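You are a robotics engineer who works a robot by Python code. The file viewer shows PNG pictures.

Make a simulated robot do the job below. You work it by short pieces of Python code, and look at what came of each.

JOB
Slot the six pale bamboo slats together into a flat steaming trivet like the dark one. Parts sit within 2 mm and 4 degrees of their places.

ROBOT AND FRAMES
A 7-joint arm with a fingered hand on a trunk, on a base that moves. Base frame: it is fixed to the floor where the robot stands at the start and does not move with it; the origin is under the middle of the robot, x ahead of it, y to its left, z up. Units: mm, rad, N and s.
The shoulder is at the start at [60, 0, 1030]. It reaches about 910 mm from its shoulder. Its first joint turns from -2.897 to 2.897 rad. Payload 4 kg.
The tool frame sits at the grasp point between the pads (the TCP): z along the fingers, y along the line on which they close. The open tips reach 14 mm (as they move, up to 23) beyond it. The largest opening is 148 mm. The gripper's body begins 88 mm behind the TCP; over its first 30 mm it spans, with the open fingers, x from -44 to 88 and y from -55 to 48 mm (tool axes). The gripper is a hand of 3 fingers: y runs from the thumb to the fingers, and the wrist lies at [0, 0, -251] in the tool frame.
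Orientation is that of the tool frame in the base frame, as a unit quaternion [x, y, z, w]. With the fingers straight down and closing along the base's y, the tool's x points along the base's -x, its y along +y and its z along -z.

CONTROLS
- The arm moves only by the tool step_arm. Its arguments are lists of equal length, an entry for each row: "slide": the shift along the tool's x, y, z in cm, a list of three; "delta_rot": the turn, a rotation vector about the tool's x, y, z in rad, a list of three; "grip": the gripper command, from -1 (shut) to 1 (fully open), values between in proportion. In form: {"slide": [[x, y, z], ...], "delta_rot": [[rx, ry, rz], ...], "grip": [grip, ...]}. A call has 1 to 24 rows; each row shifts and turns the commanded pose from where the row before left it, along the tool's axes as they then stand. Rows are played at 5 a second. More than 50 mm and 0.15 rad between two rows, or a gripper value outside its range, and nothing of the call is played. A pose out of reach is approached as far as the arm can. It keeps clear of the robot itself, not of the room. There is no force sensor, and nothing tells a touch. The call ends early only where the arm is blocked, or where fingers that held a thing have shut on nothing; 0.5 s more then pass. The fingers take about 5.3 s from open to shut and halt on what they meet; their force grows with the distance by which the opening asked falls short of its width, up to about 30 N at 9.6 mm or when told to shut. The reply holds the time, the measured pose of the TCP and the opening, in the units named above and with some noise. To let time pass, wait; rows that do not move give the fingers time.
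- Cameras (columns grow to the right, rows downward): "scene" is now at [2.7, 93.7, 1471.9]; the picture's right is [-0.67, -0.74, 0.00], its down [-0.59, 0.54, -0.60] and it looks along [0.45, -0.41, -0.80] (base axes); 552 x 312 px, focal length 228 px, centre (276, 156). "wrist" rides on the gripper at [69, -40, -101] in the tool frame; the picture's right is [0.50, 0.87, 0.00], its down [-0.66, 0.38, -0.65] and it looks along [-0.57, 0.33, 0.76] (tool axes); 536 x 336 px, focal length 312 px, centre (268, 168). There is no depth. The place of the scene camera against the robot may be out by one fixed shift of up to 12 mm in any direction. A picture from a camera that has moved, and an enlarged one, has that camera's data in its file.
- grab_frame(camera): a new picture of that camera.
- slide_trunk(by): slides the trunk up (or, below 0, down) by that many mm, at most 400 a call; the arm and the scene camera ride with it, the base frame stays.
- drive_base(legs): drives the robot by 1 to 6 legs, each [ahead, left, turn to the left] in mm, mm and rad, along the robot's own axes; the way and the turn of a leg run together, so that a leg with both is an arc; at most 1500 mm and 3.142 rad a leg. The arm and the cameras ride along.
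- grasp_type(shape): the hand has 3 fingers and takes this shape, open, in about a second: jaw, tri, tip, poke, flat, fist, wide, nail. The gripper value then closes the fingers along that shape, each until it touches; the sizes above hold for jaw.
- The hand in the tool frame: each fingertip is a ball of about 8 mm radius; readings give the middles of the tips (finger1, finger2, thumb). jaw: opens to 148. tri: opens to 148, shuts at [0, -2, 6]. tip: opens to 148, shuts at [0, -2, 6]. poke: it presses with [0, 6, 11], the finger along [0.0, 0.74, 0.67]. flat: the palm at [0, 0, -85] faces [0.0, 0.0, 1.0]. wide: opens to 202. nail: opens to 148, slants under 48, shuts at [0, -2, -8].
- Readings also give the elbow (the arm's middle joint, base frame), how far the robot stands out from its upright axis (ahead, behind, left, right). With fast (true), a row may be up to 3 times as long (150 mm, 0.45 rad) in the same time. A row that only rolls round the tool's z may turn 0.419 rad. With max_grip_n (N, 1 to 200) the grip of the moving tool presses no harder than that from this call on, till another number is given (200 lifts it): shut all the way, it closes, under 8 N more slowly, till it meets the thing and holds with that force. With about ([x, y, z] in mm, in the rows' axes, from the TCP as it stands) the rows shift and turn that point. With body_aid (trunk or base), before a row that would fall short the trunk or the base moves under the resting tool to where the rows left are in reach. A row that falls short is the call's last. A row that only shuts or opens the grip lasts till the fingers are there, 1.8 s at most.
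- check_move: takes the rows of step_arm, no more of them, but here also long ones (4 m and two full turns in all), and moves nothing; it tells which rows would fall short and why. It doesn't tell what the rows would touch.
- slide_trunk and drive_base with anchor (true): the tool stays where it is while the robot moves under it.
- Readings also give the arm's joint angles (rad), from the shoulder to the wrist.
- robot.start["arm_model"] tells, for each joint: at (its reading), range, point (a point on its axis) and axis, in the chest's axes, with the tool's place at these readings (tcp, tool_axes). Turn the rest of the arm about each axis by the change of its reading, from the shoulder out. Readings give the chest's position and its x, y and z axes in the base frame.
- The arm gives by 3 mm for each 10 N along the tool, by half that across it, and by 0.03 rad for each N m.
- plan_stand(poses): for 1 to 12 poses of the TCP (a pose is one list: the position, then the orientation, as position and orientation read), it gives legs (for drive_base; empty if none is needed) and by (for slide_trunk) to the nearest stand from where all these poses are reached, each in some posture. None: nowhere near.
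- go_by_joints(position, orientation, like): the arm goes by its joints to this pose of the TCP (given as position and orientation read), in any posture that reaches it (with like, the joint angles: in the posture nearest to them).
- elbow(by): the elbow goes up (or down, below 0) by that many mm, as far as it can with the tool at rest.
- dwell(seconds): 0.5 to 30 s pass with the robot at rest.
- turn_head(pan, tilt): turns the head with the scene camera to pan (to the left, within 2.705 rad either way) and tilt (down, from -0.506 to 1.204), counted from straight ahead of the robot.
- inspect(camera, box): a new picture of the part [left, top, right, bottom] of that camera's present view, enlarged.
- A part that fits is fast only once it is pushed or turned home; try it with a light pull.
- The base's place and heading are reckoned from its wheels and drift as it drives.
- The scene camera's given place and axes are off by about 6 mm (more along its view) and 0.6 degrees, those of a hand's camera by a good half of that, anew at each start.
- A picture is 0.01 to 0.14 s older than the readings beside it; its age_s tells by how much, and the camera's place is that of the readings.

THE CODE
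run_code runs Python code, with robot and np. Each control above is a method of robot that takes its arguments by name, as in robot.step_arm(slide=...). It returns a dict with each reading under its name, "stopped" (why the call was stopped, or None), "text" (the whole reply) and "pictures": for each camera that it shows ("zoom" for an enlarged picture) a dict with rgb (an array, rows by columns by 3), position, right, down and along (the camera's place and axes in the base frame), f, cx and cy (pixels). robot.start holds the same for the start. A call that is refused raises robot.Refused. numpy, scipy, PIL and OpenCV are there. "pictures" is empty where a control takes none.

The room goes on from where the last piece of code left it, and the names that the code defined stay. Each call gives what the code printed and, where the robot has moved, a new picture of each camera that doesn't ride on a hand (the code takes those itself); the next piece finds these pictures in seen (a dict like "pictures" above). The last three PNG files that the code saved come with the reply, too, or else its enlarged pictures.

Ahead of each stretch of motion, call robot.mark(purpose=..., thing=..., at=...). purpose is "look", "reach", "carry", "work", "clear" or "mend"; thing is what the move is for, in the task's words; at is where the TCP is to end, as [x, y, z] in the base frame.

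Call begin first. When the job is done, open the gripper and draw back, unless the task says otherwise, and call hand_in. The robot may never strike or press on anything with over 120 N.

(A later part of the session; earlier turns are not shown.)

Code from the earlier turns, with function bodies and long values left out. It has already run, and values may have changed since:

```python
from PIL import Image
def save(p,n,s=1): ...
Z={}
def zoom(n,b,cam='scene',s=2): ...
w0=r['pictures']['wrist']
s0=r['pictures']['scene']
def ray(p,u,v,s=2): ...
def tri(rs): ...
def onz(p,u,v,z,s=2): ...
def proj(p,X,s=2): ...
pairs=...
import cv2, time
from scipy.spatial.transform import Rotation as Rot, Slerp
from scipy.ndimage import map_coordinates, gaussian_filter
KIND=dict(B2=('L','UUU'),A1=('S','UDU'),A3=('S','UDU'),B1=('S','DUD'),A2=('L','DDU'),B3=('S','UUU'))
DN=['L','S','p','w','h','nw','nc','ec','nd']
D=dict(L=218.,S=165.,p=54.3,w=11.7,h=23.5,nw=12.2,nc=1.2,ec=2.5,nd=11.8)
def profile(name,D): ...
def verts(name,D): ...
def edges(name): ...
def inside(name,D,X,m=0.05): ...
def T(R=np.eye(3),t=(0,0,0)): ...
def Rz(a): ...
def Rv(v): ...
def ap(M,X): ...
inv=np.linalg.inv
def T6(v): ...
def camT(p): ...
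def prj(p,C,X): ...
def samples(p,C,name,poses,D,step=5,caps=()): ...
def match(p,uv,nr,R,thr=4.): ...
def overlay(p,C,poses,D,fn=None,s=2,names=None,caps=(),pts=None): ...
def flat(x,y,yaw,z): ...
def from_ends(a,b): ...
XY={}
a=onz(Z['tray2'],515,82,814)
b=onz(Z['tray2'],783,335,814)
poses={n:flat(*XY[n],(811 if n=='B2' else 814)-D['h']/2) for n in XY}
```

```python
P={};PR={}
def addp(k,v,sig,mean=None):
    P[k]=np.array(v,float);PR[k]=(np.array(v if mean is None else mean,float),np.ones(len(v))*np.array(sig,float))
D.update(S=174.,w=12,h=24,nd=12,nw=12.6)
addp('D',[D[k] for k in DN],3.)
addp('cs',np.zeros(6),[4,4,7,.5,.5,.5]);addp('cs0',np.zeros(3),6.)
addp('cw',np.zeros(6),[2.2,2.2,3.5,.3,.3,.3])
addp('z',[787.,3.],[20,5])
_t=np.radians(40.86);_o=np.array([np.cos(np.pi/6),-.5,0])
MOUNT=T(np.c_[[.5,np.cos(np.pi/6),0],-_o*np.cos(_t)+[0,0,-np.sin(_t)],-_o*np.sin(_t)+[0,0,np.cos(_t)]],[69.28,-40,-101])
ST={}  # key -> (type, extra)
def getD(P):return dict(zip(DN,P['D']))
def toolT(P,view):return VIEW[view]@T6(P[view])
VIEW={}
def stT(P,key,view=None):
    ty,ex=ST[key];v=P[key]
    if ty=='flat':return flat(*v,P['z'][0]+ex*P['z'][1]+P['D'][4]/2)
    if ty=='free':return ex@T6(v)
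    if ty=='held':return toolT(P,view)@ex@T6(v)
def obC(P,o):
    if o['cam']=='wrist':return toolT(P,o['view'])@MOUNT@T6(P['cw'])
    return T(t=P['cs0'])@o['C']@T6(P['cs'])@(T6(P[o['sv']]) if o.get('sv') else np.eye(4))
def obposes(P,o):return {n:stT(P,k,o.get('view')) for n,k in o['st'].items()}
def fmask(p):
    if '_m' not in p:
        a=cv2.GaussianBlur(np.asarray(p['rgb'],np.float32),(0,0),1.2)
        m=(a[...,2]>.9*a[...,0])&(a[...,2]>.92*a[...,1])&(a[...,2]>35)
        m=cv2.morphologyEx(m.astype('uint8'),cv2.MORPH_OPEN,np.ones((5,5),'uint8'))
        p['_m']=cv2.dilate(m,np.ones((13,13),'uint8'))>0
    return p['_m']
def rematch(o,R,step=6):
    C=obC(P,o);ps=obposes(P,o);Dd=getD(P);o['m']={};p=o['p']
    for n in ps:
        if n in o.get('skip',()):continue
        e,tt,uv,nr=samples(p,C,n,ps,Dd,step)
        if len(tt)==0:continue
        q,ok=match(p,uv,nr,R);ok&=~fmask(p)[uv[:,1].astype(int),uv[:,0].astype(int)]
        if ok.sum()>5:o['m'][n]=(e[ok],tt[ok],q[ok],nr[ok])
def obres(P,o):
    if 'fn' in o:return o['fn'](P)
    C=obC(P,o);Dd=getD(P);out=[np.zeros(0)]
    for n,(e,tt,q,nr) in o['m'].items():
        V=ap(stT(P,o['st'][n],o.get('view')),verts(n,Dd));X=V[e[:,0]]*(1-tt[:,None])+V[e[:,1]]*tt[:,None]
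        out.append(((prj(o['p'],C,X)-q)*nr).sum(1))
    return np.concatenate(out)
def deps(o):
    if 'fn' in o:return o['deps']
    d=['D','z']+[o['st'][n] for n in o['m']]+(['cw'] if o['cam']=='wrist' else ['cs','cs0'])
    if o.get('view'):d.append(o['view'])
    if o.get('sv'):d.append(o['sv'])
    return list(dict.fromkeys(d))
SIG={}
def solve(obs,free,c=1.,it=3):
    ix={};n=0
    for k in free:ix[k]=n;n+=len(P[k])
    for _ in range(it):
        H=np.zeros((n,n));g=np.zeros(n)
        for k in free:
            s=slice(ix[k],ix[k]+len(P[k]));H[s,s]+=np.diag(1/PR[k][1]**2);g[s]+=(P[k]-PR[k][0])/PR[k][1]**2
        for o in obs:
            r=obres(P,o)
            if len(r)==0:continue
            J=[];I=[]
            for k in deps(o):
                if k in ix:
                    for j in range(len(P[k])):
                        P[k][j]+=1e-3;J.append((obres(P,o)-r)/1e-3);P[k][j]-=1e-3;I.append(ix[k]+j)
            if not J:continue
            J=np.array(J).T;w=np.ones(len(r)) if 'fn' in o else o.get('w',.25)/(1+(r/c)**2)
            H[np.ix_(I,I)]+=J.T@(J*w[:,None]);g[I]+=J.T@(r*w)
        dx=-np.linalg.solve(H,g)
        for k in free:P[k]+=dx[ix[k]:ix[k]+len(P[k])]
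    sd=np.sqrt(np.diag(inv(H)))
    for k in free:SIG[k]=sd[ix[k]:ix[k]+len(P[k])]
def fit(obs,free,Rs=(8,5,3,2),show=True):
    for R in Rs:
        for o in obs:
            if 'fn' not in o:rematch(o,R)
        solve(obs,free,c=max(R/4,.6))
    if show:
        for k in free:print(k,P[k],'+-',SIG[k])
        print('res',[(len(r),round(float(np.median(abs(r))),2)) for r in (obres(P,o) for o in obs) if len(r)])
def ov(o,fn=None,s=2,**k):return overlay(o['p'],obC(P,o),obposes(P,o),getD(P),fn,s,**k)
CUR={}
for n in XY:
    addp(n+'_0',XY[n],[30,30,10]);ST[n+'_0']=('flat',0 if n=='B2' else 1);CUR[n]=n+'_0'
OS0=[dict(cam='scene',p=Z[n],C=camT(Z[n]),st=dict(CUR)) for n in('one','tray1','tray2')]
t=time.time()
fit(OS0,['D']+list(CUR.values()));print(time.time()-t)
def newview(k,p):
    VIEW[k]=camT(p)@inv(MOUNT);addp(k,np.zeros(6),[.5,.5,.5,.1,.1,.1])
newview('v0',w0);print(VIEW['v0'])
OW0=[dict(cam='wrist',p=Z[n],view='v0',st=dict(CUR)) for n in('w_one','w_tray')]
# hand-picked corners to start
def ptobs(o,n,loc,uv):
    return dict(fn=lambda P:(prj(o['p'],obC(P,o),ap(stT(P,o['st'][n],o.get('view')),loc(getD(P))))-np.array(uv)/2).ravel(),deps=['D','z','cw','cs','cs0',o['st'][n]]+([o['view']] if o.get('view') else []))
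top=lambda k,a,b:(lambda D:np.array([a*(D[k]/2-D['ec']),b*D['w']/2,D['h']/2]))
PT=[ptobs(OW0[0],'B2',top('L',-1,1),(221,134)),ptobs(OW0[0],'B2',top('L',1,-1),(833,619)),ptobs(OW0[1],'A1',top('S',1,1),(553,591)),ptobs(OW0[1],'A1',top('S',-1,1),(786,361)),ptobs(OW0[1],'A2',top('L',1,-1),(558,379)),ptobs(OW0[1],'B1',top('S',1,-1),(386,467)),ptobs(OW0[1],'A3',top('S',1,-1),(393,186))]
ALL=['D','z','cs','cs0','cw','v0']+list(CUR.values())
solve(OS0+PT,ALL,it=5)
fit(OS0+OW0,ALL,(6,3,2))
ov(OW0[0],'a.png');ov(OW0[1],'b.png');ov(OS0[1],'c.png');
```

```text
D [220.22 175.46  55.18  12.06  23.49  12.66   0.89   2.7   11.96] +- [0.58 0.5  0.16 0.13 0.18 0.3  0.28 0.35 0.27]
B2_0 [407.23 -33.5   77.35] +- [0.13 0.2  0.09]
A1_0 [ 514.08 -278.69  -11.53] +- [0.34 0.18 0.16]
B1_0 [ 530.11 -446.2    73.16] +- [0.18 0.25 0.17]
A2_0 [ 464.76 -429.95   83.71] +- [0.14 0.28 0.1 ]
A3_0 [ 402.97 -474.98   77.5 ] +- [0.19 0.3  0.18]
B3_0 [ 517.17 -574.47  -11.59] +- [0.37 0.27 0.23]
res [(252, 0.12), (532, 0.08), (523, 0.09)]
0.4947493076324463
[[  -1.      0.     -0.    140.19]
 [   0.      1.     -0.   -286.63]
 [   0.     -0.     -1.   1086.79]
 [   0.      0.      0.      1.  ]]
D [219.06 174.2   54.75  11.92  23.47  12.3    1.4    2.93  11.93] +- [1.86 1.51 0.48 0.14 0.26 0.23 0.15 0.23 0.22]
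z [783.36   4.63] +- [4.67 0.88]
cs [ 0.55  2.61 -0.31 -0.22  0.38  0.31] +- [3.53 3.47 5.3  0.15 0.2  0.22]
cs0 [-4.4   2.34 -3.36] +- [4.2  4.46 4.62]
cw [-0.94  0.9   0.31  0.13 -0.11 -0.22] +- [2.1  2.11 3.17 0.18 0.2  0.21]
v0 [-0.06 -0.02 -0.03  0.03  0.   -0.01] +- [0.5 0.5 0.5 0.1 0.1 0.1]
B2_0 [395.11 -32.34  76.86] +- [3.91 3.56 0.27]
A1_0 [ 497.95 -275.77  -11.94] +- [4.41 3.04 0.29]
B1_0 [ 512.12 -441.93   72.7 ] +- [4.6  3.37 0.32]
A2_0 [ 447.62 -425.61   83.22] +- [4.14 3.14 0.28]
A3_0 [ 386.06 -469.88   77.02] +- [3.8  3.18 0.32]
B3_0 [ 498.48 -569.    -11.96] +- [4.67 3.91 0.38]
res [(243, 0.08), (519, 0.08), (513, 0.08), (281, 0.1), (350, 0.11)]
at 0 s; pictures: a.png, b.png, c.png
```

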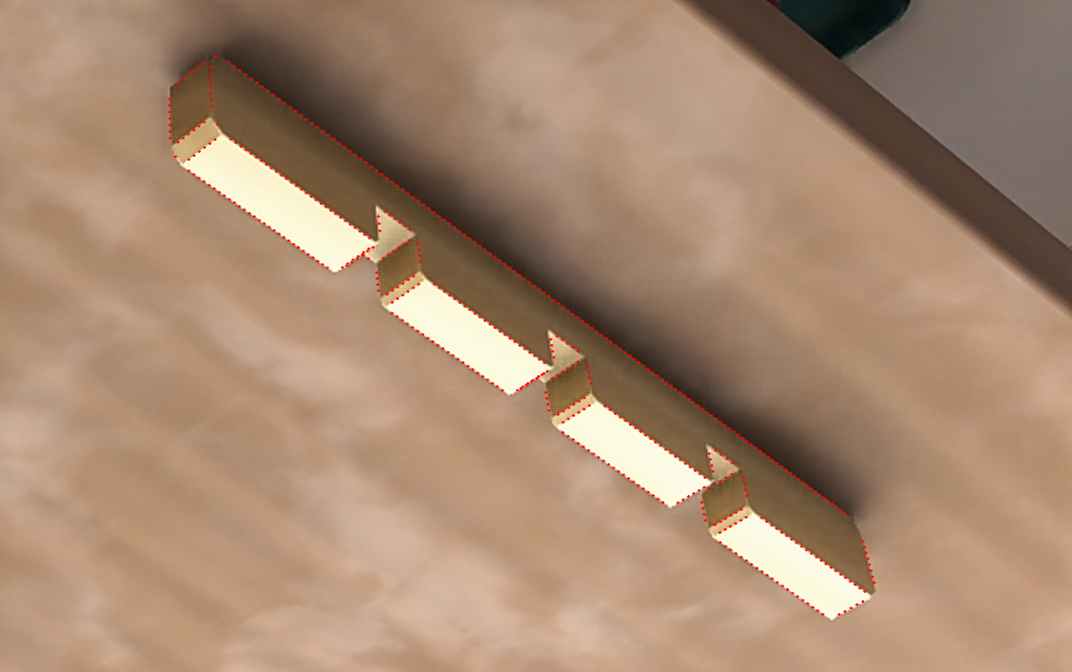

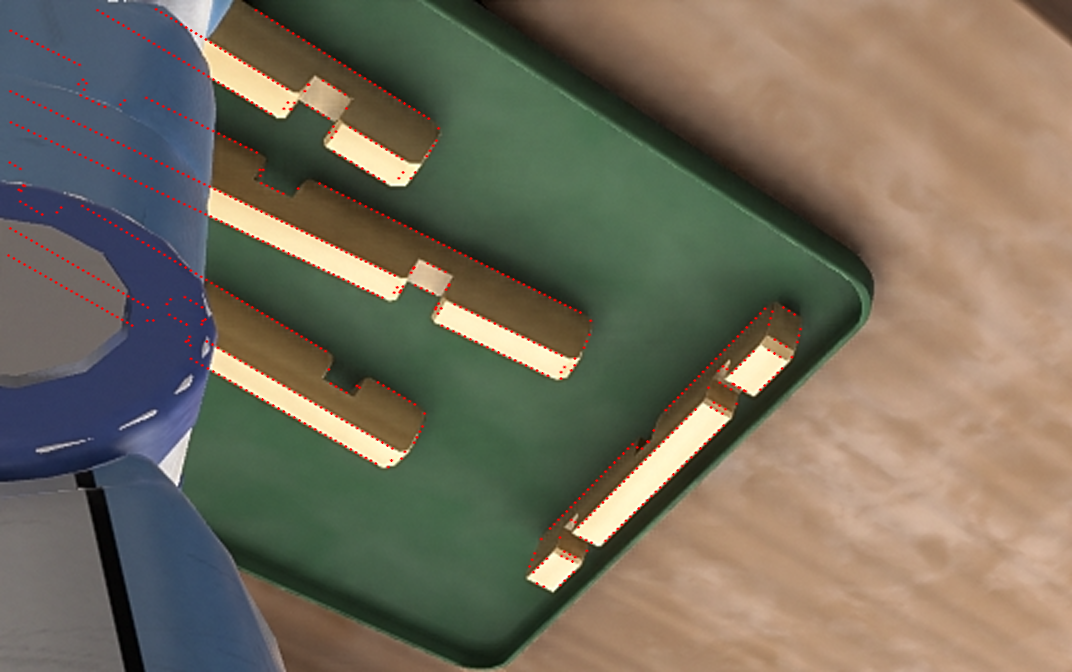

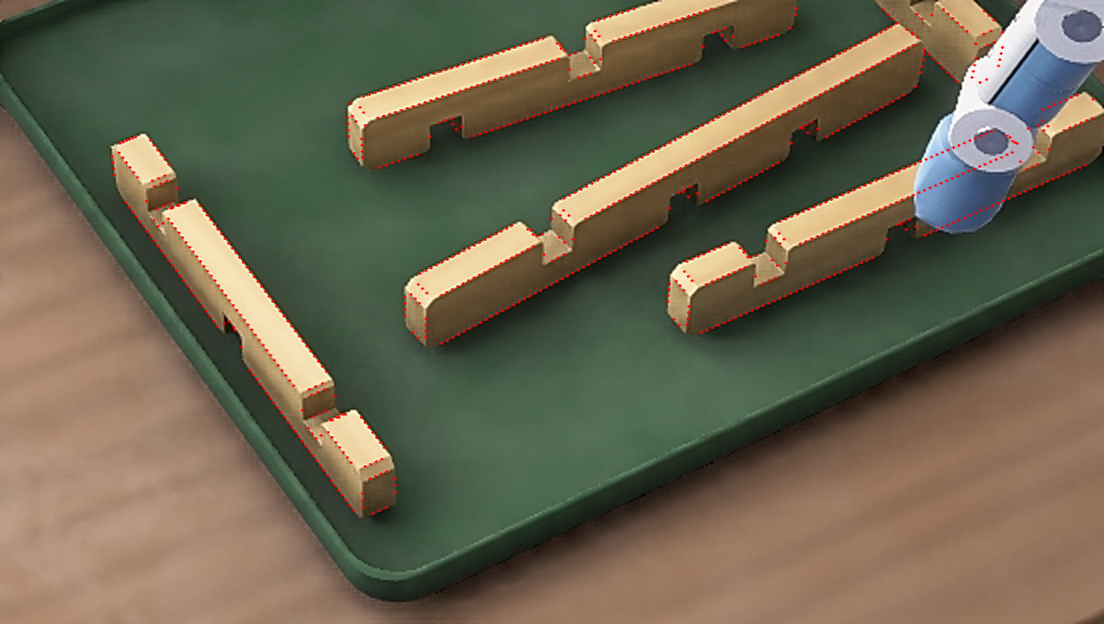

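```python
AM=robot.start['arm_model']
def down(yaw):  # tool z down, tool x at this yaw (deg)
    a=np.radians(yaw);x=np.array([np.cos(a),np.sin(a),0]);z=np.array([0,0,-1.]);return np.c_[x,np.cross(z,x),z]
CMD=T(down(180),[140.7,-285.9,1087.4]);GRIP=1.
def gv(op):return -1+2*op/148.
def rdT(r):return T(Rot.from_quat(r['orientation']).as_matrix(),r['position'])
def ang(A,B):return np.linalg.norm(Rot.from_matrix(A[:3,:3].T@B[:3,:3]).as_rotvec())
def lerp(A,B,t):return T(A[:3,:3]@Rv(t*Rot.from_matrix(A[:3,:3].T@B[:3,:3]).as_rotvec()),A[:3,3]*(1-t)+B[:3,3]*t)
def curve(wps,v=42,w=.13,acc=14,blend=40,v0=None,v1=None):
    dist=lambda A,B:max(np.linalg.norm(A[:3,3]-B[:3,3]),ang(A,B)*v/w,1e-6)
    pts=[wps[0]]
    for i in range(1,len(wps)):
        A,B=wps[i-1],wps[i]
        if i<len(wps)-1:
            C=wps[i+1];a=lerp(B,A,min(.5,blend/dist(A,B)));c=lerp(B,C,min(.5,blend/dist(B,C)))
            s=pts[-1];pts+=[lerp(s,a,t) for t in np.linspace(0,1,12)[1:]]
            pts+=[lerp(lerp(a,B,t),lerp(B,c,t),t) for t in np.linspace(0,1,12)[1:]]
        else:
            s=pts[-1];pts+=[lerp(s,B,t) for t in np.linspace(0,1,12)[1:]]
    S=np.r_[0,np.cumsum([dist(a,b) for a,b in zip(pts,pts[1:])])]
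    v0=v0 or acc*.7;v1=v1 or acc*.7;n=1
    while True:
        i=np.arange(n);st=np.minimum(v,np.minimum(v0+acc*i,v1+acc*i[::-1]))
        if st.sum()>=S[-1]:break
        n+=1
    out=[]
    for s in np.cumsum(st)*S[-1]/st.sum():
        j=min(np.searchsorted(S,s),len(S)-1);j=max(j,1);out.append(lerp(pts[j-1],pts[j],np.clip((s-S[j-1])/(S[j]-S[j-1]),0,1)))
    return out
def rows(Ts,g,A=None):
    A=CMD if A is None else A;sl=[];ro=[]
    for B in Ts:
        d=inv(A)@B;sl.append((d[:3,3]/10).tolist());ro.append(Rot.from_matrix(d[:3,:3]).as_rotvec().tolist());A=B
    return dict(slide=sl,delta_rot=ro,grip=[float(x) for x in (np.ones(len(Ts))*g)])
LOG=[]
def rep(r):
    M=rdT(r);d=M[:3,3]-CMD[:3,3];e=np.degrees(Rot.from_matrix(M[:3,:3]@CMD[:3,:3].T).as_rotvec())
    print('t',r['time_s'],'stop',r['stopped'],'pos',r['position'],'err',d,e,'open',r['opening'],'tips',r['fingertips'],'\n  q',r['joint angles'],'elbow',r['elbow'],'chest',r['chest position'])
def play(Ts,g=None,**kw):
    global CMD,GRIP,LAST
    g=np.ones(len(Ts))*(GRIP if g is None else g)
    for i in range(0,len(Ts),24):
        r=robot.step_arm(**rows(Ts[i:i+24],g[i:i+24]),**kw);CMD=Ts[i:i+24][-1].copy();GRIP=g[i:i+24][-1];LAST=r;LOG.append((CMD.copy(),r));rep(r)
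        if r['stopped']:print(r['text']);raise RuntimeError('stopped')
    return r
def up(M,dz):return T(t=(0,0,dz))@M
def fk(q,chest=(0,0,1030.),full=False):
    M=np.eye(4);pts=[]
    for i in range(7):
        R=Rv(np.array(AM['axis'][i])/np.linalg.norm(AM['axis'][i])*(q[i]-AM['at'][i]));p=np.array(AM['point'][i]);pts.append(ap(M,p)+chest);M=M@T(R,p-R@p)
    E=T(t=chest)@M@T(down(180),AM['tcp'])
    return (E,np.array(pts)) if full else E
print(fk(np.zeros(7),full=True))
S=stT(P,'A1_0')
def gripT(s,sign,hb,y=4.7,zt=7.):
    # tool pose in the slat frame: thumb at s, tool x = sign*slat x, ball middles hb above the slat's middle
    R=down(0 if sign>0 else 180);return T(R,np.array([s,0,hb+zt])+R[:,1]*y)
G=S@gripT(31,-1,1)
Ts=curve([CMD,up(G,75)]);print(len(Ts),G)
r=robot.check_move(**rows(Ts,gv(44)));print(r)
```

```text
(array([[  -0.  ,   -1.  ,    0.  ,   60.14],
       [   1.  ,   -0.  ,    0.  ,    0.03],
       [  -0.  ,    0.  ,    1.  , 1940.8 ],
       [   0.  ,    0.  ,    0.  ,    1.  ]]), array([[  60.1 ,    0.  ,  868.3 ],
       [  60.1 ,   -0.  , 1030.2 ],
       [  60.12,   -0.05, 1131.21],
       [  96.63,   -0.12, 1366.76],
       [  60.05,   -0.03, 1470.24],
       [  60.11,    0.  , 1690.1 ],
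       [  60.11,    0.02, 1760.1 ]]))
14 [[  -0.98    0.21    0.    529.25]
 [   0.21    0.98    0.   -277.59]
 [   0.      0.     -1.    807.73]
 [   0.      0.      0.      1.  ]]
{'stopped': None, 'text': 'every row is in reach\nfingertips at the last pose, as now bent (base frame): [[468.0, -223.0, 876.0], [607.0, -252.0, 876.0], [512.0, -358.0, 876.0]]', 'every row is in reach': '', 'fingertips at the last pose, as now bent (base frame)': [[468.0, -223.0, 876.0], [607.0, -252.0, 876.0], [512.0, -358.0, 876.0]], 'pictures': {}}
at 0 s; pictures: scene
```

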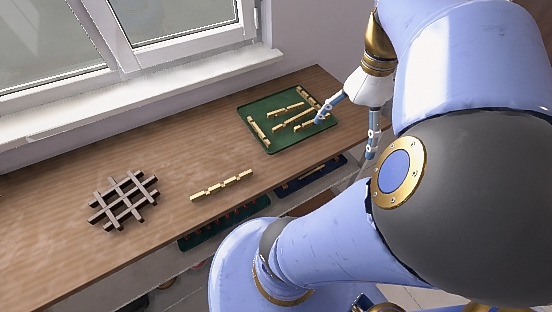

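```python
robot.mark(purpose='reach',thing='first short bamboo slat (middle notch down)',at=G[:3,3].round().tolist())
Ts=curve([CMD,up(G,150),up(G,70)],v=34,blend=70)
r=play(Ts,gv(44))
print(r['text'],list(r['pictures']))
NV=0
def tiles(cam,p,C,X,zoom_=3.,maxn=6):
    H,W=p['rgb'].shape[:2];bw,bh=W/zoom_,H/zoom_
    X=X[((X-C[:3,3])@C[:3,2])>15];uv=prj(p,C,X);uv=uv[(uv[:,0]>0)&(uv[:,0]<W)&(uv[:,1]>0)&(uv[:,1]<H)];out=[]
    while len(uv)>3 and len(out)<maxn:
        best=None
        for x in np.linspace(0,W-bw,25):
            for y in np.linspace(0,H-bh,25):
                m=(uv[:,0]>=x+3*(x>0))&(uv[:,0]<=x+bw-2)&(uv[:,1]>=y+3*(y>0))&(uv[:,1]<=y+bh-2)
                sc=m.sum()-(1e-3*np.abs(uv[m].mean(0)-[x+bw/2,y+bh/2]).sum() if m.any() else 0)
                if best is None or sc>best[0]:best=(sc,x,y,m)
        if best[0]<3:break
        _,x,y,m=best;uv=uv[~m]
        out.append(robot.inspect(camera=cam,box=[int(x),int(y),int(x)+int(bw),int(y)+int(bh)])['pictures']['zoom'])
    return out
def wlook(names=(),zoom_=2.5,maxn=4):
    global NV
    NV+=1;k='v%d'%NV;p=robot.grab_frame(camera='wrist')['pictures']['wrist'];newview(k,p)
    print(k,'view-cmd',VIEW[k][:3,3]-CMD[:3,3],np.degrees(Rot.from_matrix(VIEW[k][:3,:3]@CMD[:3,:3].T).as_rotvec()))
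    VCMD[k]=CMD.copy()
    o=dict(cam='wrist',p=p,view=k,st=dict(CUR));obs=[o]
    if names:
        ps=obposes(P,o);X=np.concatenate([ap(ps[n],verts(n,getD(P))) for n in names])
        obs+=[dict(o,p=z) for z in tiles('wrist',p,obC(P,o),X,zoom_,maxn)]
    return k,obs
VCMD={}
k,OW1=wlook(['A1'])
ov(OW1[0],'a.png');
```

```text
t 4.0 stop None pos [529.9, -277.2, 875.6] err [ 0.65  0.39 -2.13] [-0.46  0.05  0.12] open 43.2 tips [[26.3, 15.7, 5.2], [-25.7, 15.5, 5.6], [-0.4, -29.4, 6.4]] 
  q [0.127, 0.812, -0.663, 1.389, 0.515, 1.114, -2.231] elbow [320.4, -56.3, 1238.0] chest [1.1, -0.6, 1029.3]
time_s: 4.0
position: [529.9, -277.2, 875.6]
orientation: [0.103, 0.995, -0.004, 0.0]
opening: 43.2
shape: jaw
fingertips: [[26.3, 15.7, 5.2], [-25.7, 15.5, 5.6], [-0.4, -29.4, 6.4]]
joint angles: [0.127, 0.812, -0.663, 1.389, 0.515, 1.114, -2.231]
elbow: [320.4, -56.3, 1238.0]
joints allow a turn about the tool's z of: [5.585, -1.571]
trunk travel left (down, up): [-465.0, 125.0]
robot x, y, heading: [1.3, 2.0, -0.002]
stands out: [598.0, 285.0, 313.0, 348.0]
chest position: [1.1, -0.6, 1029.3]
chest axes: [[1.0, 0.0, 0.0], [0.0, 1.0, 0.0], [0.0, 0.0, 1.0]]
head pan, tilt: [-0.74, 0.923] []
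v1 view-cmd [-0.17 -1.52 -1.46] [-0.34  0.06  0.14]
at 4 s; pictures: scene, a.png
```

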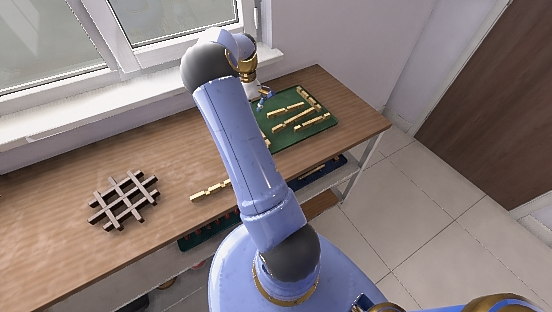

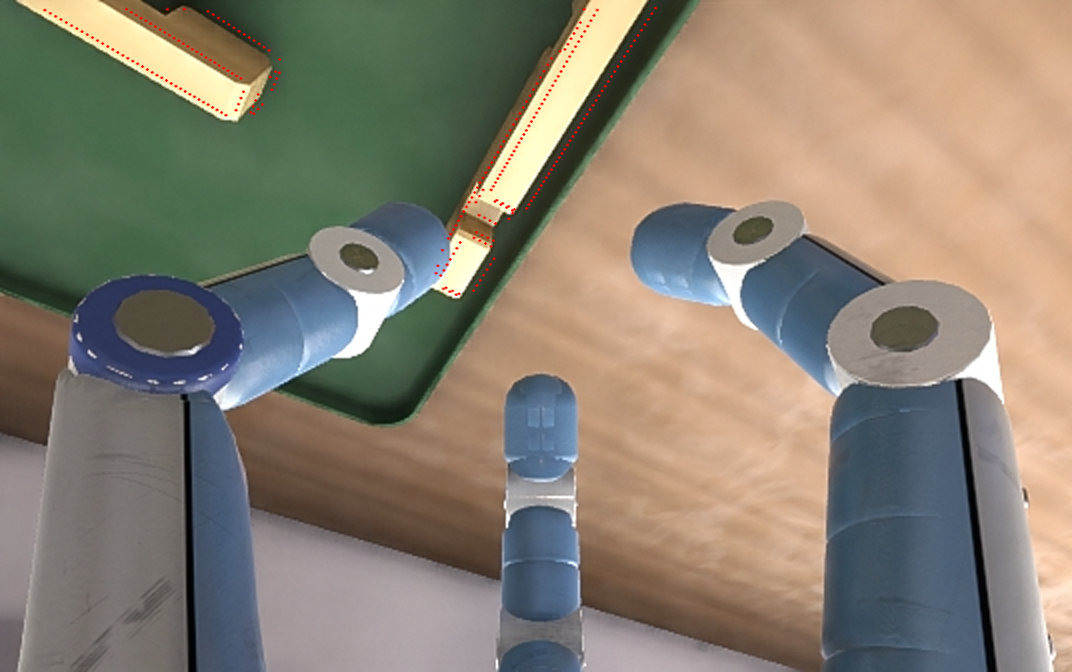

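```python
ALL.append('v1')
fit(OS0+OW0+OW1[:1],ALL,(12,8,4),show=False)
fit(OS0+OW0+OW1,ALL,(4,2,2))
def ballpts(C,c,r=8):
    d=c-C[:3,3];L=np.linalg.norm(d);d/=L;a=np.cross(d,[0.3,.5,.8]);a/=np.linalg.norm(a);b=np.cross(d,a);t=np.linspace(0,2*np.pi,60)
    return c-d*r*r/L+r*np.sqrt(1-(r/L)**2)*(np.cos(t)[:,None]*a+np.sin(t)[:,None]*b)
def tipsat(r,z=6):return np.array([[.866*r,.5*r,z],[-.866*r,.5*r,z],[0,-r,z]])
z=robot.inspect(camera='wrist',box=[150,90,410,250])['pictures']['zoom'];ZT1=z
o=dict(OW1[0],p=z);C=obC(P,o)
ov(o,'a.png',pts=np.concatenate([ballpts(C,c) for c in ap(toolT(P,'v1'),tipsat(29.8,5.8))]));
```

```text
D [219.53 174.69  54.86  11.91  23.57  12.28   1.45   2.92  12.03] +- [0.72 0.58 0.18 0.07 0.15 0.14 0.1  0.22 0.18]
z [782.77   4.62] +- [3.08 0.68]
cs [ 0.28  2.44 -0.6  -0.19  0.54  0.56] +- [3.5  3.45 4.97 0.13 0.16 0.13]
cs0 [-3.86  2.66 -2.95] +- [4.16 4.18 4.51]
cw [-0.7   0.33 -0.82  0.12 -0.31 -0.01] +- [2.04 2.06 3.08 0.12 0.13 0.14]
v0 [-0.09 -0.19 -0.03  0.06  0.01  0.02] +- [0.49 0.48 0.48 0.09 0.09 0.08]
B2_0 [396.45 -34.21  76.55] +- [2.82 2.48 0.16]
A1_0 [ 498.31 -278.8   -12.3 ] +- [2.55 2.18 0.15]
B1_0 [ 511.69 -445.46   72.38] +- [2.45 2.1  0.23]
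A2_0 [ 447.08 -428.72   82.92] +- [2.42 2.08 0.18]
A3_0 [ 385.12 -472.76   76.72] +- [2.37 2.07 0.24]
B3_0 [ 497.38 -572.77  -12.29] +- [2.43 2.15 0.3 ]
v1 [ 0.07  0.16  0.01 -0.03 -0.   -0.  ] +- [0.49 0.48 0.48 0.09 0.1  0.09]
res [(243, 0.07), (520, 0.09), (511, 0.09), (282, 0.09), (349, 0.12), (135, 0.13), (220, 0.08), (122, 0.09)]
at 4 s; pictures: a.png
```

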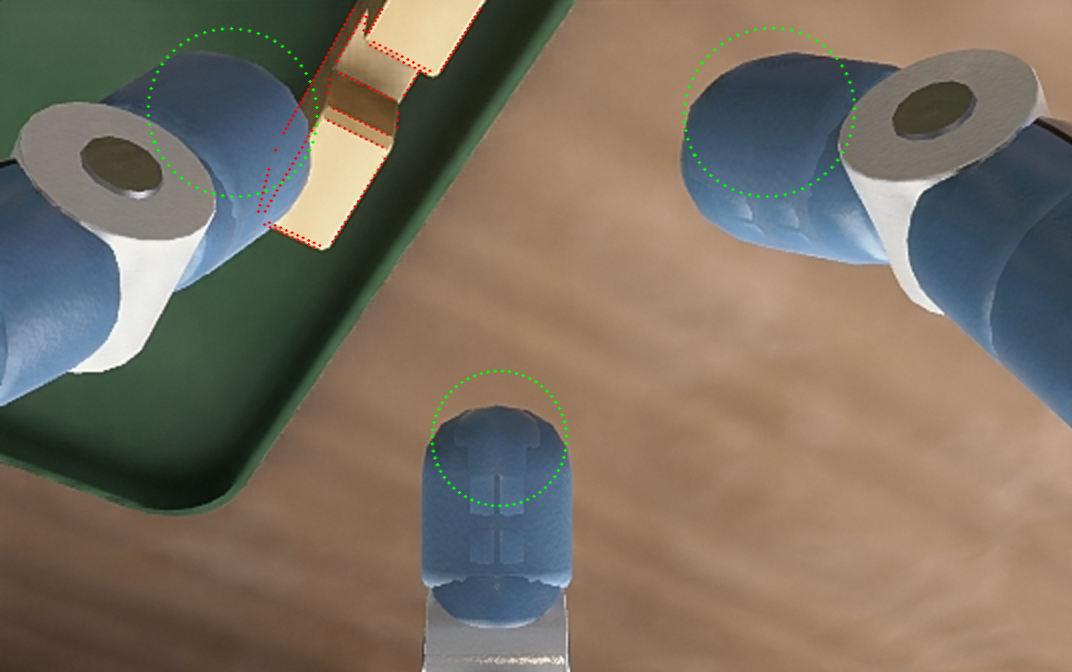

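```python
TIPO=[dict(fn=lambda P:((prj(ZT1,MOUNT@T6(P['cw']),tipsat(29.8,5.8))-np.array([(225,138),(766,140),(497,475)])/2)/[2.,9.]).ravel(),deps=['cw'])]
BASE=OS0+OW0+OW1+TIPO
solve(BASE,ALL)
for k in('cw','z','A1_0','B2_0'):print(k,P[k],SIG[k])
G=stT(P,'A1_0')@gripT(31,-1,2,y=6.5,zt=6)
G=up(G,1.5)
print(G)
robot.mark(purpose='reach',thing='first short bamboo slat (middle notch down)',at=G[:3,3].round().tolist())
r=play(curve([CMD,up(G,35),G],v=20,acc=8))
k,OW2=wlook(['A1'],2.)
ALL.append(k)
fit(BASE+OW2,ALL,(8,4,2))
BASE+=OW2
print(inv(toolT(P,k))@stT(P,'A1_0'))
ov(OW2[0],'a.png');
```

```text
cw [  -4.54    8.11 -155.36    0.02    0.91    0.2 ] [0.69 1.51 2.67 0.12 0.12 0.16]
z [910.8   -0.33] [2.81 0.95]
A1_0 [ 409.41 -311.24  -11.61] [1.99 0.97 0.16]
B2_0 [304.81 -70.86  77.19] [2.19 1.4  0.18]
[[  -0.98    0.2     0.    441.08]
 [   0.2     0.98    0.   -311.11]
 [   0.      0.     -1.    931.57]
 [   0.      0.      0.      1.  ]]
t 6.3 stop None pos [441.0, -312.2, 930.9] err [-0.08 -1.09 -0.67] [ 0.14  0.22 -0.21] open 43.2 tips [[26.3, 15.7, 5.2], [-25.7, 15.5, 5.6], [-0.4, -29.4, 6.4]] 
  q [0.173, 0.602, -0.733, 1.585, 0.431, 1.126, -2.374] elbow [262.4, -61.3, 1290.7] chest [1.2, -0.6, 1029.4]
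v2 view-cmd [ 0.47 -1.06 -0.92] [-0.02  0.18 -0.14]
D [218.24 173.    54.06  11.81  23.1   12.11   1.42   2.85  11.78] +- [0.83 0.6  0.18 0.07 0.16 0.16 0.12 0.27 0.19]
z [900.88  -1.42] +- [2.71 0.73]
cs [ 16.44  -6.77 -52.56   0.28   2.02   0.49] +- [3.51 3.44 4.85 0.17 0.19 0.15]
cs0 [-33.13 -19.84  40.  ] +- [4.08 4.12 4.55]
cw [  -5.07    6.17 -142.54   -0.25    1.      0.59] +- [0.73 1.56 2.74 0.12 0.11 0.16]
v0 [ 0.08  2.59  0.31 -0.21  0.05 -0.48] +- [0.48 0.48 0.47 0.09 0.09 0.08]
B2_0 [314.51 -66.09  76.57] +- [2.22 1.37 0.19]
A1_0 [ 416.48 -307.66  -11.86] +- [2.01 0.96 0.16]
B1_0 [ 429.21 -472.93   72.66] +- [1.99 0.97 0.25]
A2_0 [ 366.46 -455.96   82.96] +- [1.92 0.99 0.2 ]
A3_0 [ 305.98 -499.19   76.8 ] +- [1.88 1.09 0.26]
B3_0 [ 415.47 -600.22  -13.08] +- [2.07 1.22 0.34]
v1 [-0.45 -1.86  0.01  0.05  0.01 -0.07] +- [0.42 0.41 0.45 0.09 0.1  0.08]
v2 [-0.5  -0.4   0.04  0.06 -0.03 -0.08] +- [0.37 0.36 0.42 0.09 0.09 0.08]
res [(247, 0.45), (518, 0.19), (510, 0.16), (258, 0.57), (346, 0.51), (136, 0.27), (226, 0.58), (128, 0.51), (6, 24.65), (221, 0.29), (157, 0.38)]
[[-1.   -0.    0.   25.91]
 [-0.    1.   -0.   -0.22]
 [-0.   -0.   -1.   19.68]
 [ 0.    0.    0.    1.  ]]
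at 6 s; pictures: scene, a.png
```

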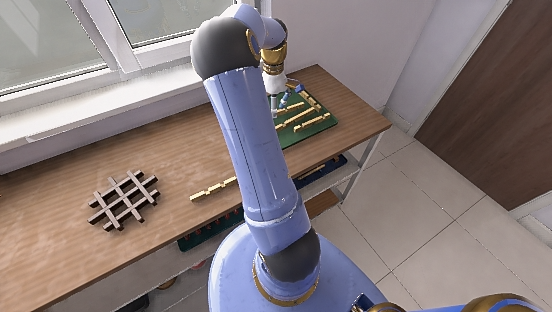

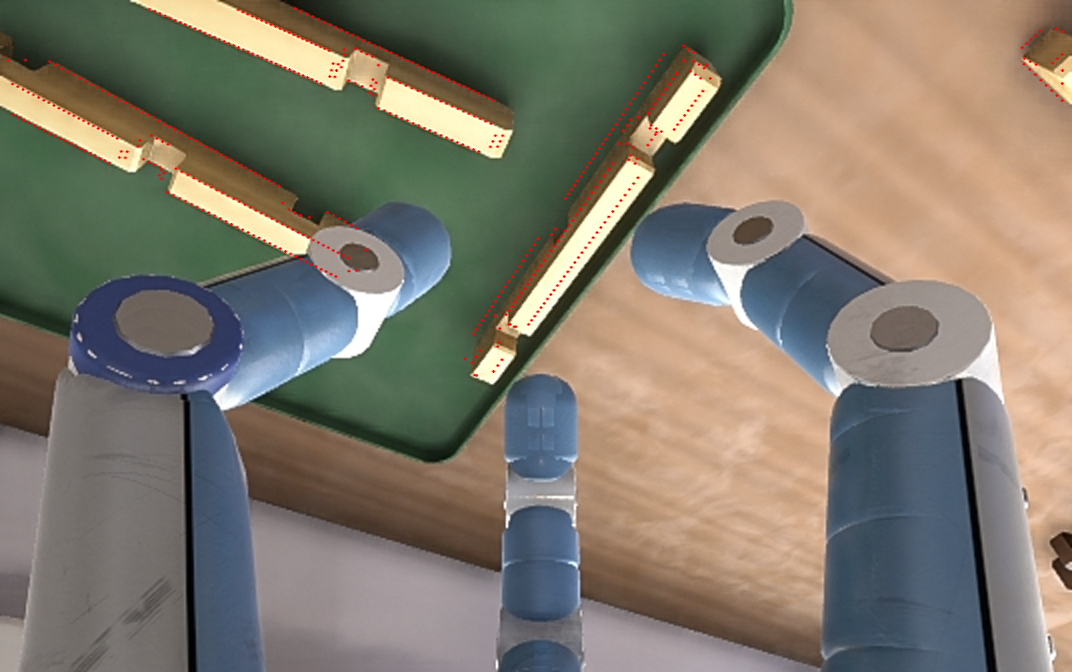

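```python
TIPO=[dict(fn=lambda P:((prj(ZT1,MOUNT@T6(P['cw']),tipsat(29.8,5.8))-np.array([(766,140),(497,475),(225,138)])/2)/[2.,9.]).ravel(),deps=['cw'])]
old=dict(D=[219.53,174.69,54.86,11.91,23.57,12.28,1.45,2.92,12.03],z=[782.77,4.62],cs=[.28,2.44,-.6,-.19,.54,.56],cs0=[-3.86,2.66,-2.95],cw=[-.7,.33,-.82,.12,-.31,-.01],v0=[-.09,-.19,-.03,.06,.01,.02],B2_0=[396.45,-34.21,76.55],A1_0=[498.31,-278.8,-12.3],B1_0=[511.69,-445.46,72.38],A2_0=[447.08,-428.72,82.92],A3_0=[385.12,-472.76,76.72],B3_0=[497.38,-572.77,-12.29],v1=[.07,.16,.01,-.03,0,0],v2=np.zeros(6))
for k in old:P[k]=np.array(old[k],float)
BASE=OS0+OW0+OW1+OW2
fit(BASE,ALL,(8,4,2),show=False)
BASE+=TIPO
fit(BASE,ALL,(2,2))
ov(OW2[0],'a.png',pts=np.concatenate([ballpts(obC(P,OW2[0]),c) for c in ap(toolT(P,'v2'),tipsat(29.8,5.8))]));
G=stT(P,'A1_0')@gripT(31,-1,3,y=6.5,zt=6);print(G)
```

```text
D [220.06 175.02  54.97  11.98  23.63  12.33   1.47   2.93  12.05] +- [0.6  0.48 0.15 0.06 0.13 0.12 0.09 0.17 0.16]
z [778.96   4.6 ] +- [1.49 0.54]
cs [ 0.3   3.22 -0.14 -0.2   0.52  0.48] +- [3.42 3.38 4.69 0.12 0.14 0.12]
cs0 [-4.78  3.43 -4.28] +- [3.87 3.86 4.32]
cw [-0.34 -2.    0.51  0.19 -0.26 -0.05] +- [0.34 0.96 1.18 0.11 0.11 0.12]
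v0 [-0.32 -0.1  -0.02  0.04 -0.03  0.01] +- [0.48 0.47 0.47 0.08 0.09 0.07]
B2_0 [395.94 -33.23  76.64] +- [1.31 0.92 0.14]
A1_0 [ 498.31 -278.26  -12.24] +- [1.13 0.58 0.14]
B1_0 [ 511.98 -445.36   72.5 ] +- [1.14 0.66 0.2 ]
A2_0 [ 447.29 -428.47   82.99] +- [1.07 0.59 0.16]
A3_0 [ 385.24 -472.86   76.81] +- [1.07 0.68 0.22]
B3_0 [ 497.85 -572.99  -12.21] +- [1.27 0.91 0.29]
v1 [-0.41  0.61 -0.   -0.06 -0.03 -0.02] +- [0.42 0.4  0.43 0.09 0.1  0.08]
v2 [ 0.68 -0.58 -0.01  0.05  0.05  0.01] +- [0.37 0.36 0.4  0.08 0.09 0.07]
res [(243, 0.08), (520, 0.09), (511, 0.09), (280, 0.09), (348, 0.12), (136, 0.14), (219, 0.09), (120, 0.09), (311, 0.1), (373, 0.11), (6, 0.25)]
[[  -0.98    0.21    0.    529.98]
 [   0.21    0.98    0.   -278.48]
 [   0.      0.     -1.    804.38]
 [   0.      0.      0.      1.  ]]
at 6 s; pictures: a.png
```

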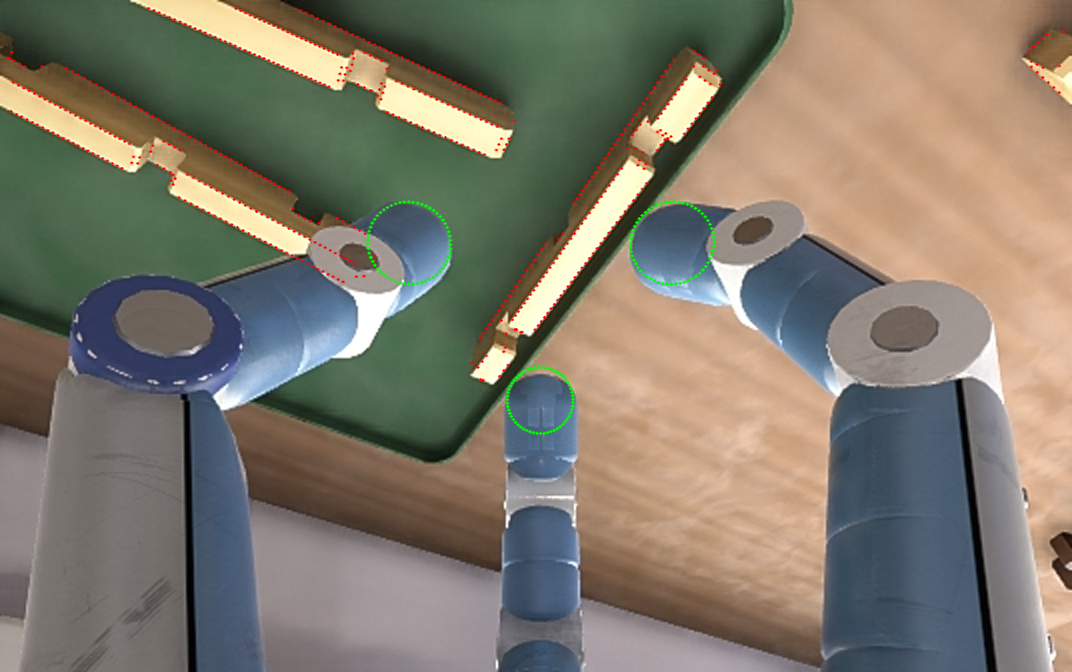

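```python
def oray(o,u,v,s=2):
    C=obC(P,o);p=o['p'];d=C[:3,:3]@np.array([(u/s-p['cx'])/p['f'],(v/s-p['cy'])/p['f'],1]);return C[:3,3],d/np.linalg.norm(d)
def oz(o,u,v,z,s=2):
    a,d=oray(o,u,v,s);return a+d*(z-a[2])/d[2]
SA=stT(P,'A1_0')
ims=[]
for o in (OS0[1],OW0[1],OW1[0],OW2[1]):
    C=obC(P,o)
    t,zz=np.meshgrid(np.arange(0,45,.1),np.arange(805,775,-.1))
    acc=0
    for s in np.arange(10,40,3.):
        X=ap(SA,np.stack([np.full_like(t,s),t,zz-SA[2,3]],-1));uv=prj(o['p'],C,X)-.5
        acc=acc+cv2.remap(np.asarray(o['p']['rgb'],np.float32),uv[...,0].astype('f4'),uv[...,1].astype('f4'),cv2.INTER_LINEAR)/10
    acc=np.clip(acc*1.7,0,255);acc[::50,::4]=255;acc[::4,::50]=255;ims.append(acc)
Image.fromarray(np.vstack([np.hstack(ims[:2]),np.hstack(ims[2:])]).astype('uint8')).save('a.png')
```

```text
at 6 s; pictures: a.png
```

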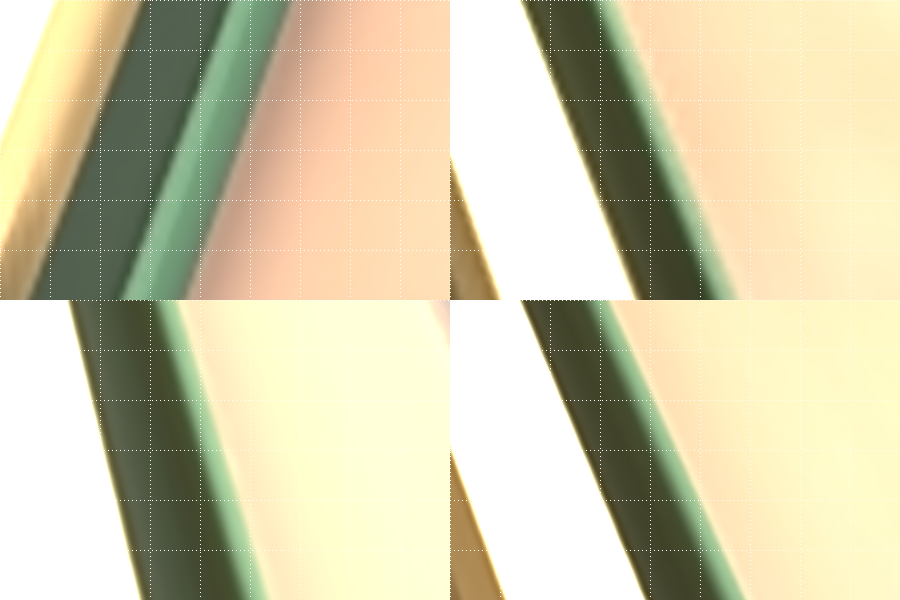

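```python
PR['D']=(np.array([220,175,55,12,24,12.4,1.5,3,12.1]),np.array([.3,.3,.05,.1,.15,.3,.2,.2,.2]))
solve(BASE,ALL)
G=stT(P,'A1_0')@gripT(29,-1,7.3,y=6.5,zt=6);print(G[:3,3],P['z'])
assert np.linalg.norm(G[:3,3]-[528,-278,809])<3
robot.mark(purpose='reach',thing='first short bamboo slat (middle notch down)',at=G[:3,3].round().tolist())
r=play(curve([CMD,up(G,60),up(G,10)],v=26,acc=9,v1=5),gv(37))
k,OW3=wlook(['A1'],2.)
ALL.append(k)
fit(BASE+OW3,ALL,(8,4,2))
BASE+=OW3
print(inv(toolT(P,k))@stT(P,'A1_0'))
ov(OW3[0],'a.png');
```

```text
[ 528.01 -278.05  808.53] [778.66   4.67]
t 8.5 stop None pos [527.5, -279.1, 817.3] err [-0.51 -1.05 -1.23] [ 0.11 -0.01  0.06] open 36.7 tips [[22.1, 13.1, 5.9], [-23.1, 13.3, 5.8], [0.4, -27.4, 5.6]] 
  q [0.161, 0.888, -0.609, 1.435, 0.56, 0.995, -2.26] elbow [334.0, -66.2, 1220.5] chest [1.1, -0.5, 1029.5]
v3 view-cmd [ 0.61 -1.37 -2.18] [0.12 0.08 0.04]
D [220.11 175.1   55.01  11.94  23.8   12.35   1.46   2.95  12.1 ] +- [0.24 0.21 0.04 0.04 0.09 0.1  0.07 0.12 0.11]
z [778.31   4.57] +- [1.29 0.51]
cs [ 0.34  3.15 -0.34 -0.23  0.5   0.45] +- [3.41 3.38 4.64 0.11 0.14 0.11]
cs0 [-4.8   3.35 -4.07] +- [3.86 3.8  4.31]
cw [-0.32 -1.95  0.53  0.21 -0.27 -0.06] +- [0.32 0.96 1.18 0.1  0.1  0.12]
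v0 [-0.37 -0.07 -0.05  0.03 -0.02  0.01] +- [0.42 0.47 0.46 0.08 0.08 0.07]
B2_0 [396.18 -32.97  76.66] +- [1.2  0.63 0.13]
A1_0 [ 498.77 -278.17  -12.21] +- [1.01 0.5  0.13]
B1_0 [ 512.57 -445.39   72.54] +- [1.04 0.54 0.19]
A2_0 [ 447.79 -428.53   83.02] +- [1.01 0.52 0.15]
A3_0 [ 385.73 -473.     76.84] +- [1.03 0.6  0.21]
B3_0 [ 498.44 -573.11  -12.16] +- [1.18 0.72 0.29]
v1 [-0.66  0.75  0.11 -0.08 -0.04 -0.03] +- [0.34 0.32 0.4  0.09 0.1  0.07]
v2 [ 0.34 -0.49  0.2   0.03  0.04  0.  ] +- [0.33 0.32 0.35 0.08 0.09 0.07]
v3 [ 0.62 -0.28 -0.3   0.04  0.02  0.03] +- [0.33 0.32 0.36 0.08 0.09 0.07]
res [(241, 0.11), (522, 0.1), (512, 0.1), (282, 0.13), (350, 0.14), (136, 0.18), (223, 0.17), (123, 0.18), (312, 0.12), (375, 0.11), (6, 0.26), (198, 0.12), (239, 0.13), (215, 0.11)]
[[-1.    0.    0.   28.76]
 [ 0.    1.    0.   -4.84]
 [-0.    0.   -1.   21.92]
 [ 0.    0.    0.    1.  ]]
at 8 s; pictures: scene, a.png
```

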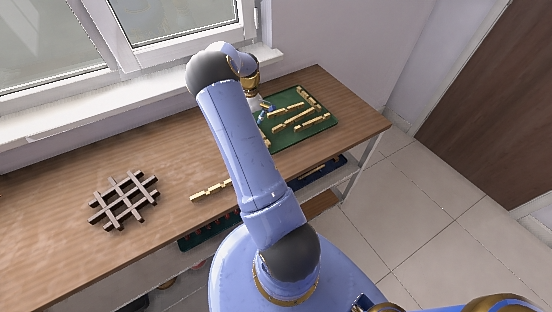

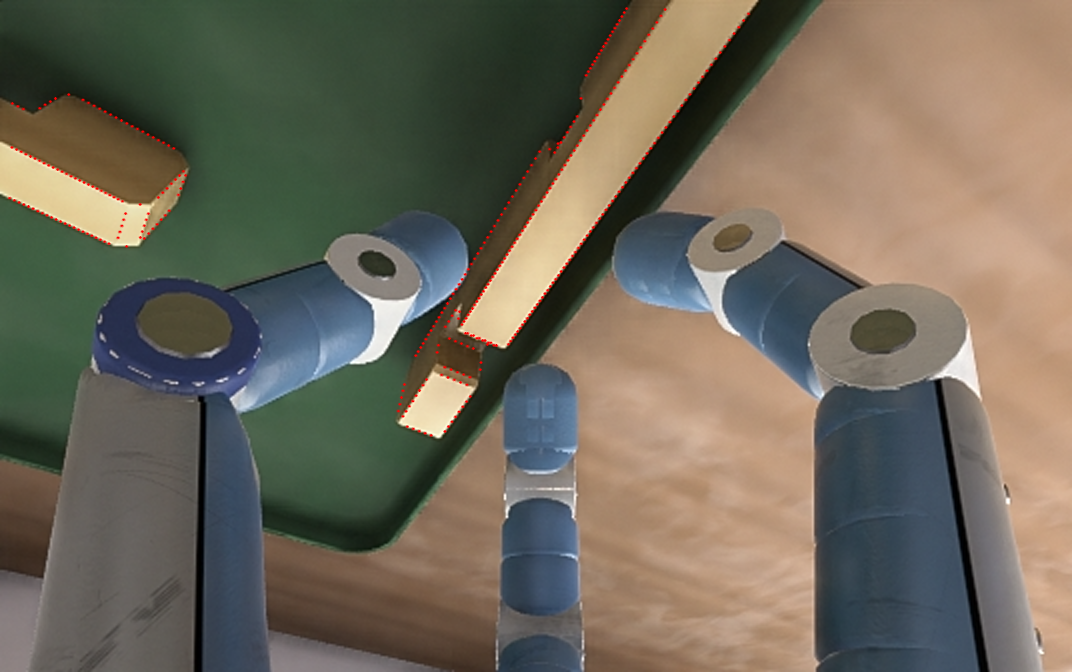

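```python
def servo(k,want):  # commanded pose that brings the seen tool pose to want
    M=toolT(P,k);C=VCMD[k]
    N=T(want[:3,:3]@M[:3,:3].T@C[:3,:3],want[:3,3]-M[:3,3]+C[:3,3]);assert np.linalg.norm(N[:3,3]-want[:3,3])<6 and ang(N,want)<.03
    return N
G=servo('v3',stT(P,'A1_0')@gripT(29.5,-1,7.2,y=4.8,zt=6));print(G[:3,3]-CMD[:3,3])
assert np.linalg.norm(G[:3,3]-CMD[:3,3])<11
r=play(curve([CMD,G],v=6,acc=6))
r=play([CMD]*2,-1,max_grip_n=15)
print(r['text'])
k,OW4=wlook(['A1'],2.)
def hold(n,k,key):
    M=inv(toolT(P,k))@stT(P,CUR[n],k);ST[key]=('held',M);addp(key,np.zeros(6),[5,5,5,8,5,5]);CUR[n]=key
def setst(obs):
    for o in obs:o['st']=dict(CUR)
def show(n,M):print(n,M[:3,3],'rpy',Rot.from_matrix(M[:3,:3]).as_euler('xyz',degrees=True))
hold('A1',k,'A1_h');setst(OW4)
fit(OW4,[k,'A1_h'],(8,4,2,2))
show('in tool',inv(toolT(P,k))@stT(P,'A1_h',k));show('world',stT(P,'A1_h',k));show('was',stT(P,'A1_0'))
ov(OW4[0],'a.png');
```

```text
[ 0.67 -0.16 -8.66]
t 9.2 stop None pos [529.0, -277.2, 810.8] err [0.32 1.01 0.94] [0.2  0.1  0.05] open 37.0 tips [[22.1, 13.1, 5.9], [-23.1, 13.3, 5.8], [0.4, -27.4, 5.6]] 
  q [0.164, 0.902, -0.6, 1.431, 0.564, 0.984, -2.258] elbow [338.7, -66.5, 1215.9] chest [0.9, -0.5, 1029.6]
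t 12.3 stop None pos [527.7, -277.2, 809.7] err [-0.98  1.01 -0.16] [0.09 0.11 0.05] open 13.7 tips [[4.5, 6.4, 4.9], [-8.2, 6.0, 2.5], [0.3, -16.4, 4.4]] 
  q [0.162, 0.902, -0.6, 1.433, 0.564, 0.981, -2.26] elbow [338.7, -66.5, 1215.9] chest [1.0, -0.6, 1029.5]
time_s: 12.3
position: [527.7, -277.2, 809.7]
orientation: [0.106, 0.994, 0.0, 0.0]
opening: 13.7
shape: jaw
fingertips: [[4.5, 6.4, 4.9], [-8.2, 6.0, 2.5], [0.3, -16.4, 4.4]]
joint angles: [0.162, 0.902, -0.6, 1.433, 0.564, 0.981, -2.26]
elbow: [338.7, -66.5, 1215.9]
joints allow a turn about the tool's z of: [5.585, -1.745]
trunk travel left (down, up): [-465.0, 125.0]
robot x, y, heading: [1.3, 2.0, -0.002]
stands out: [585.0, 285.0, 313.0, 340.0]
chest position: [1.0, -0.6, 1029.5]
chest axes: [[1.0, 0.0, 0.0001], [0.0, 1.0, -0.0001], [-0.0001, 0.0001, 1.0]]
head pan, tilt: [-0.74, 0.923]
v4 view-cmd [-0.76 -0.56 -0.01] [0.08 0.15 0.02]
v4 [ 0.05  0.21  0.15 -0.01  0.   -0.  ] +- [0.34 0.22 0.37 0.1  0.1  0.1 ]
A1_h [1.02 2.51 0.33 2.24 1.53 0.12] +- [0.84 0.22 0.7  0.33 0.69 0.24]
res [(148, 0.17), (125, 0.31)]
in tool [27.59 -3.07 14.75] rpy [-177.75   -1.5   179.85]
world [ 500.29 -275.71  794.97] rpy [  2.25   1.54 -12.06]
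was [ 498.77 -278.17  794.78] rpy [  0.     0.   -12.21]
at 12 s; pictures: scene, a.png
```

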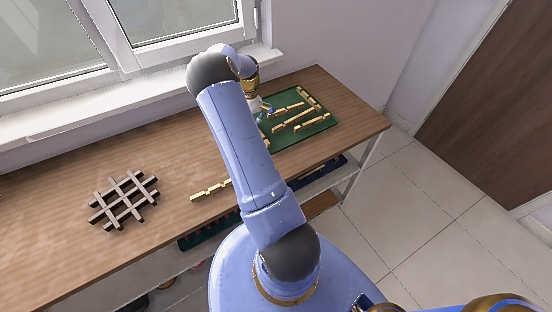

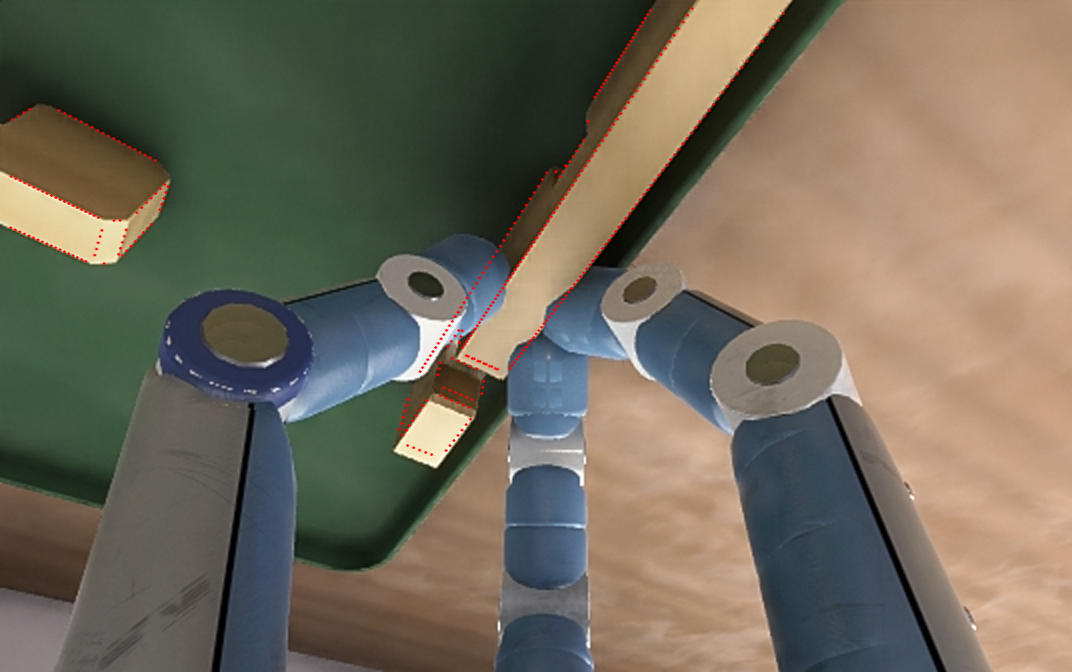

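```python
def score(obs,n):
    s=0;t=0
    for o in obs:
        oo=dict(o,skip=[m for m in o['st'] if m!=n]);rematch(oo,2);s+=(abs(obres(P,oo))<.6).sum()
    return s
def fitone(obs,n,key,tries,Rs=(10,6,3,2,2)):
    oo=[dict(o,skip=[m for m in o['st'] if m!=n]) for o in obs];p0=P[key].copy();best=None
    for t in tries:
        P[key]=p0+np.array(t,float);fit(oo,[key],Rs,show=False);s=score(obs,n)
        if best is None or s>best[0]:best=(s,P[key].copy())
        print(t,s,P[key])
    P[key]=best[1]
P['A1_h'][:]=[0,2.5,0,2,0,0]
fitone(OW4,'A1','A1_h',[[a,0,0,0,0,0] for a in(0,2,4)])
z=robot.inspect(camera='wrist',box=[170,100,350,240])['pictures']['zoom'];OW4.append(dict(OW4[0],p=z))
fit(OW4,[k,'A1_h'],(3,2,2))
show('in tool',inv(toolT(P,k))@stT(P,'A1_h',k));show('world',stT(P,'A1_h',k));show('was',stT(P,'A1_0'))
ov(OW4[1],'a.png');ov(OW4[-1],'b.png',pts=np.concatenate([ballpts(obC(P,OW4[0]),c) for c in ap(toolT(P,k),np.array(LAST['fingertips']))]));
```

```text
[0, 0, 0, 0, 0, 0] 266 [ 1.6   2.23  1.33  2.41  0.08 -0.01]
[2, 0, 0, 0, 0, 0] 266 [ 1.6   2.23  1.33  2.41  0.08 -0.01]
[4, 0, 0, 0, 0, 0] 266 [ 1.6   2.23  1.33  2.41  0.08 -0.01]
v4 [ 0.05  0.21  0.15 -0.01  0.   -0.  ] +- [0.34 0.22 0.37 0.1  0.1  0.1 ]
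A1_h [ 1.69  2.26  1.24  2.39  0.08 -0.01] +- [0.31 0.15 0.42 0.2  0.25 0.09]
res [(162, 0.1), (167, 0.11), (154, 0.16)]
in tool [26.91 -3.32 13.85] rpy [-177.59   -0.05 -179.99]
world [ 500.9  -276.1   795.88] rpy [  2.41   0.08 -12.22]
was [ 498.77 -278.17  794.78] rpy [  0.     0.   -12.21]
at 12 s; pictures: a.png, b.png
```

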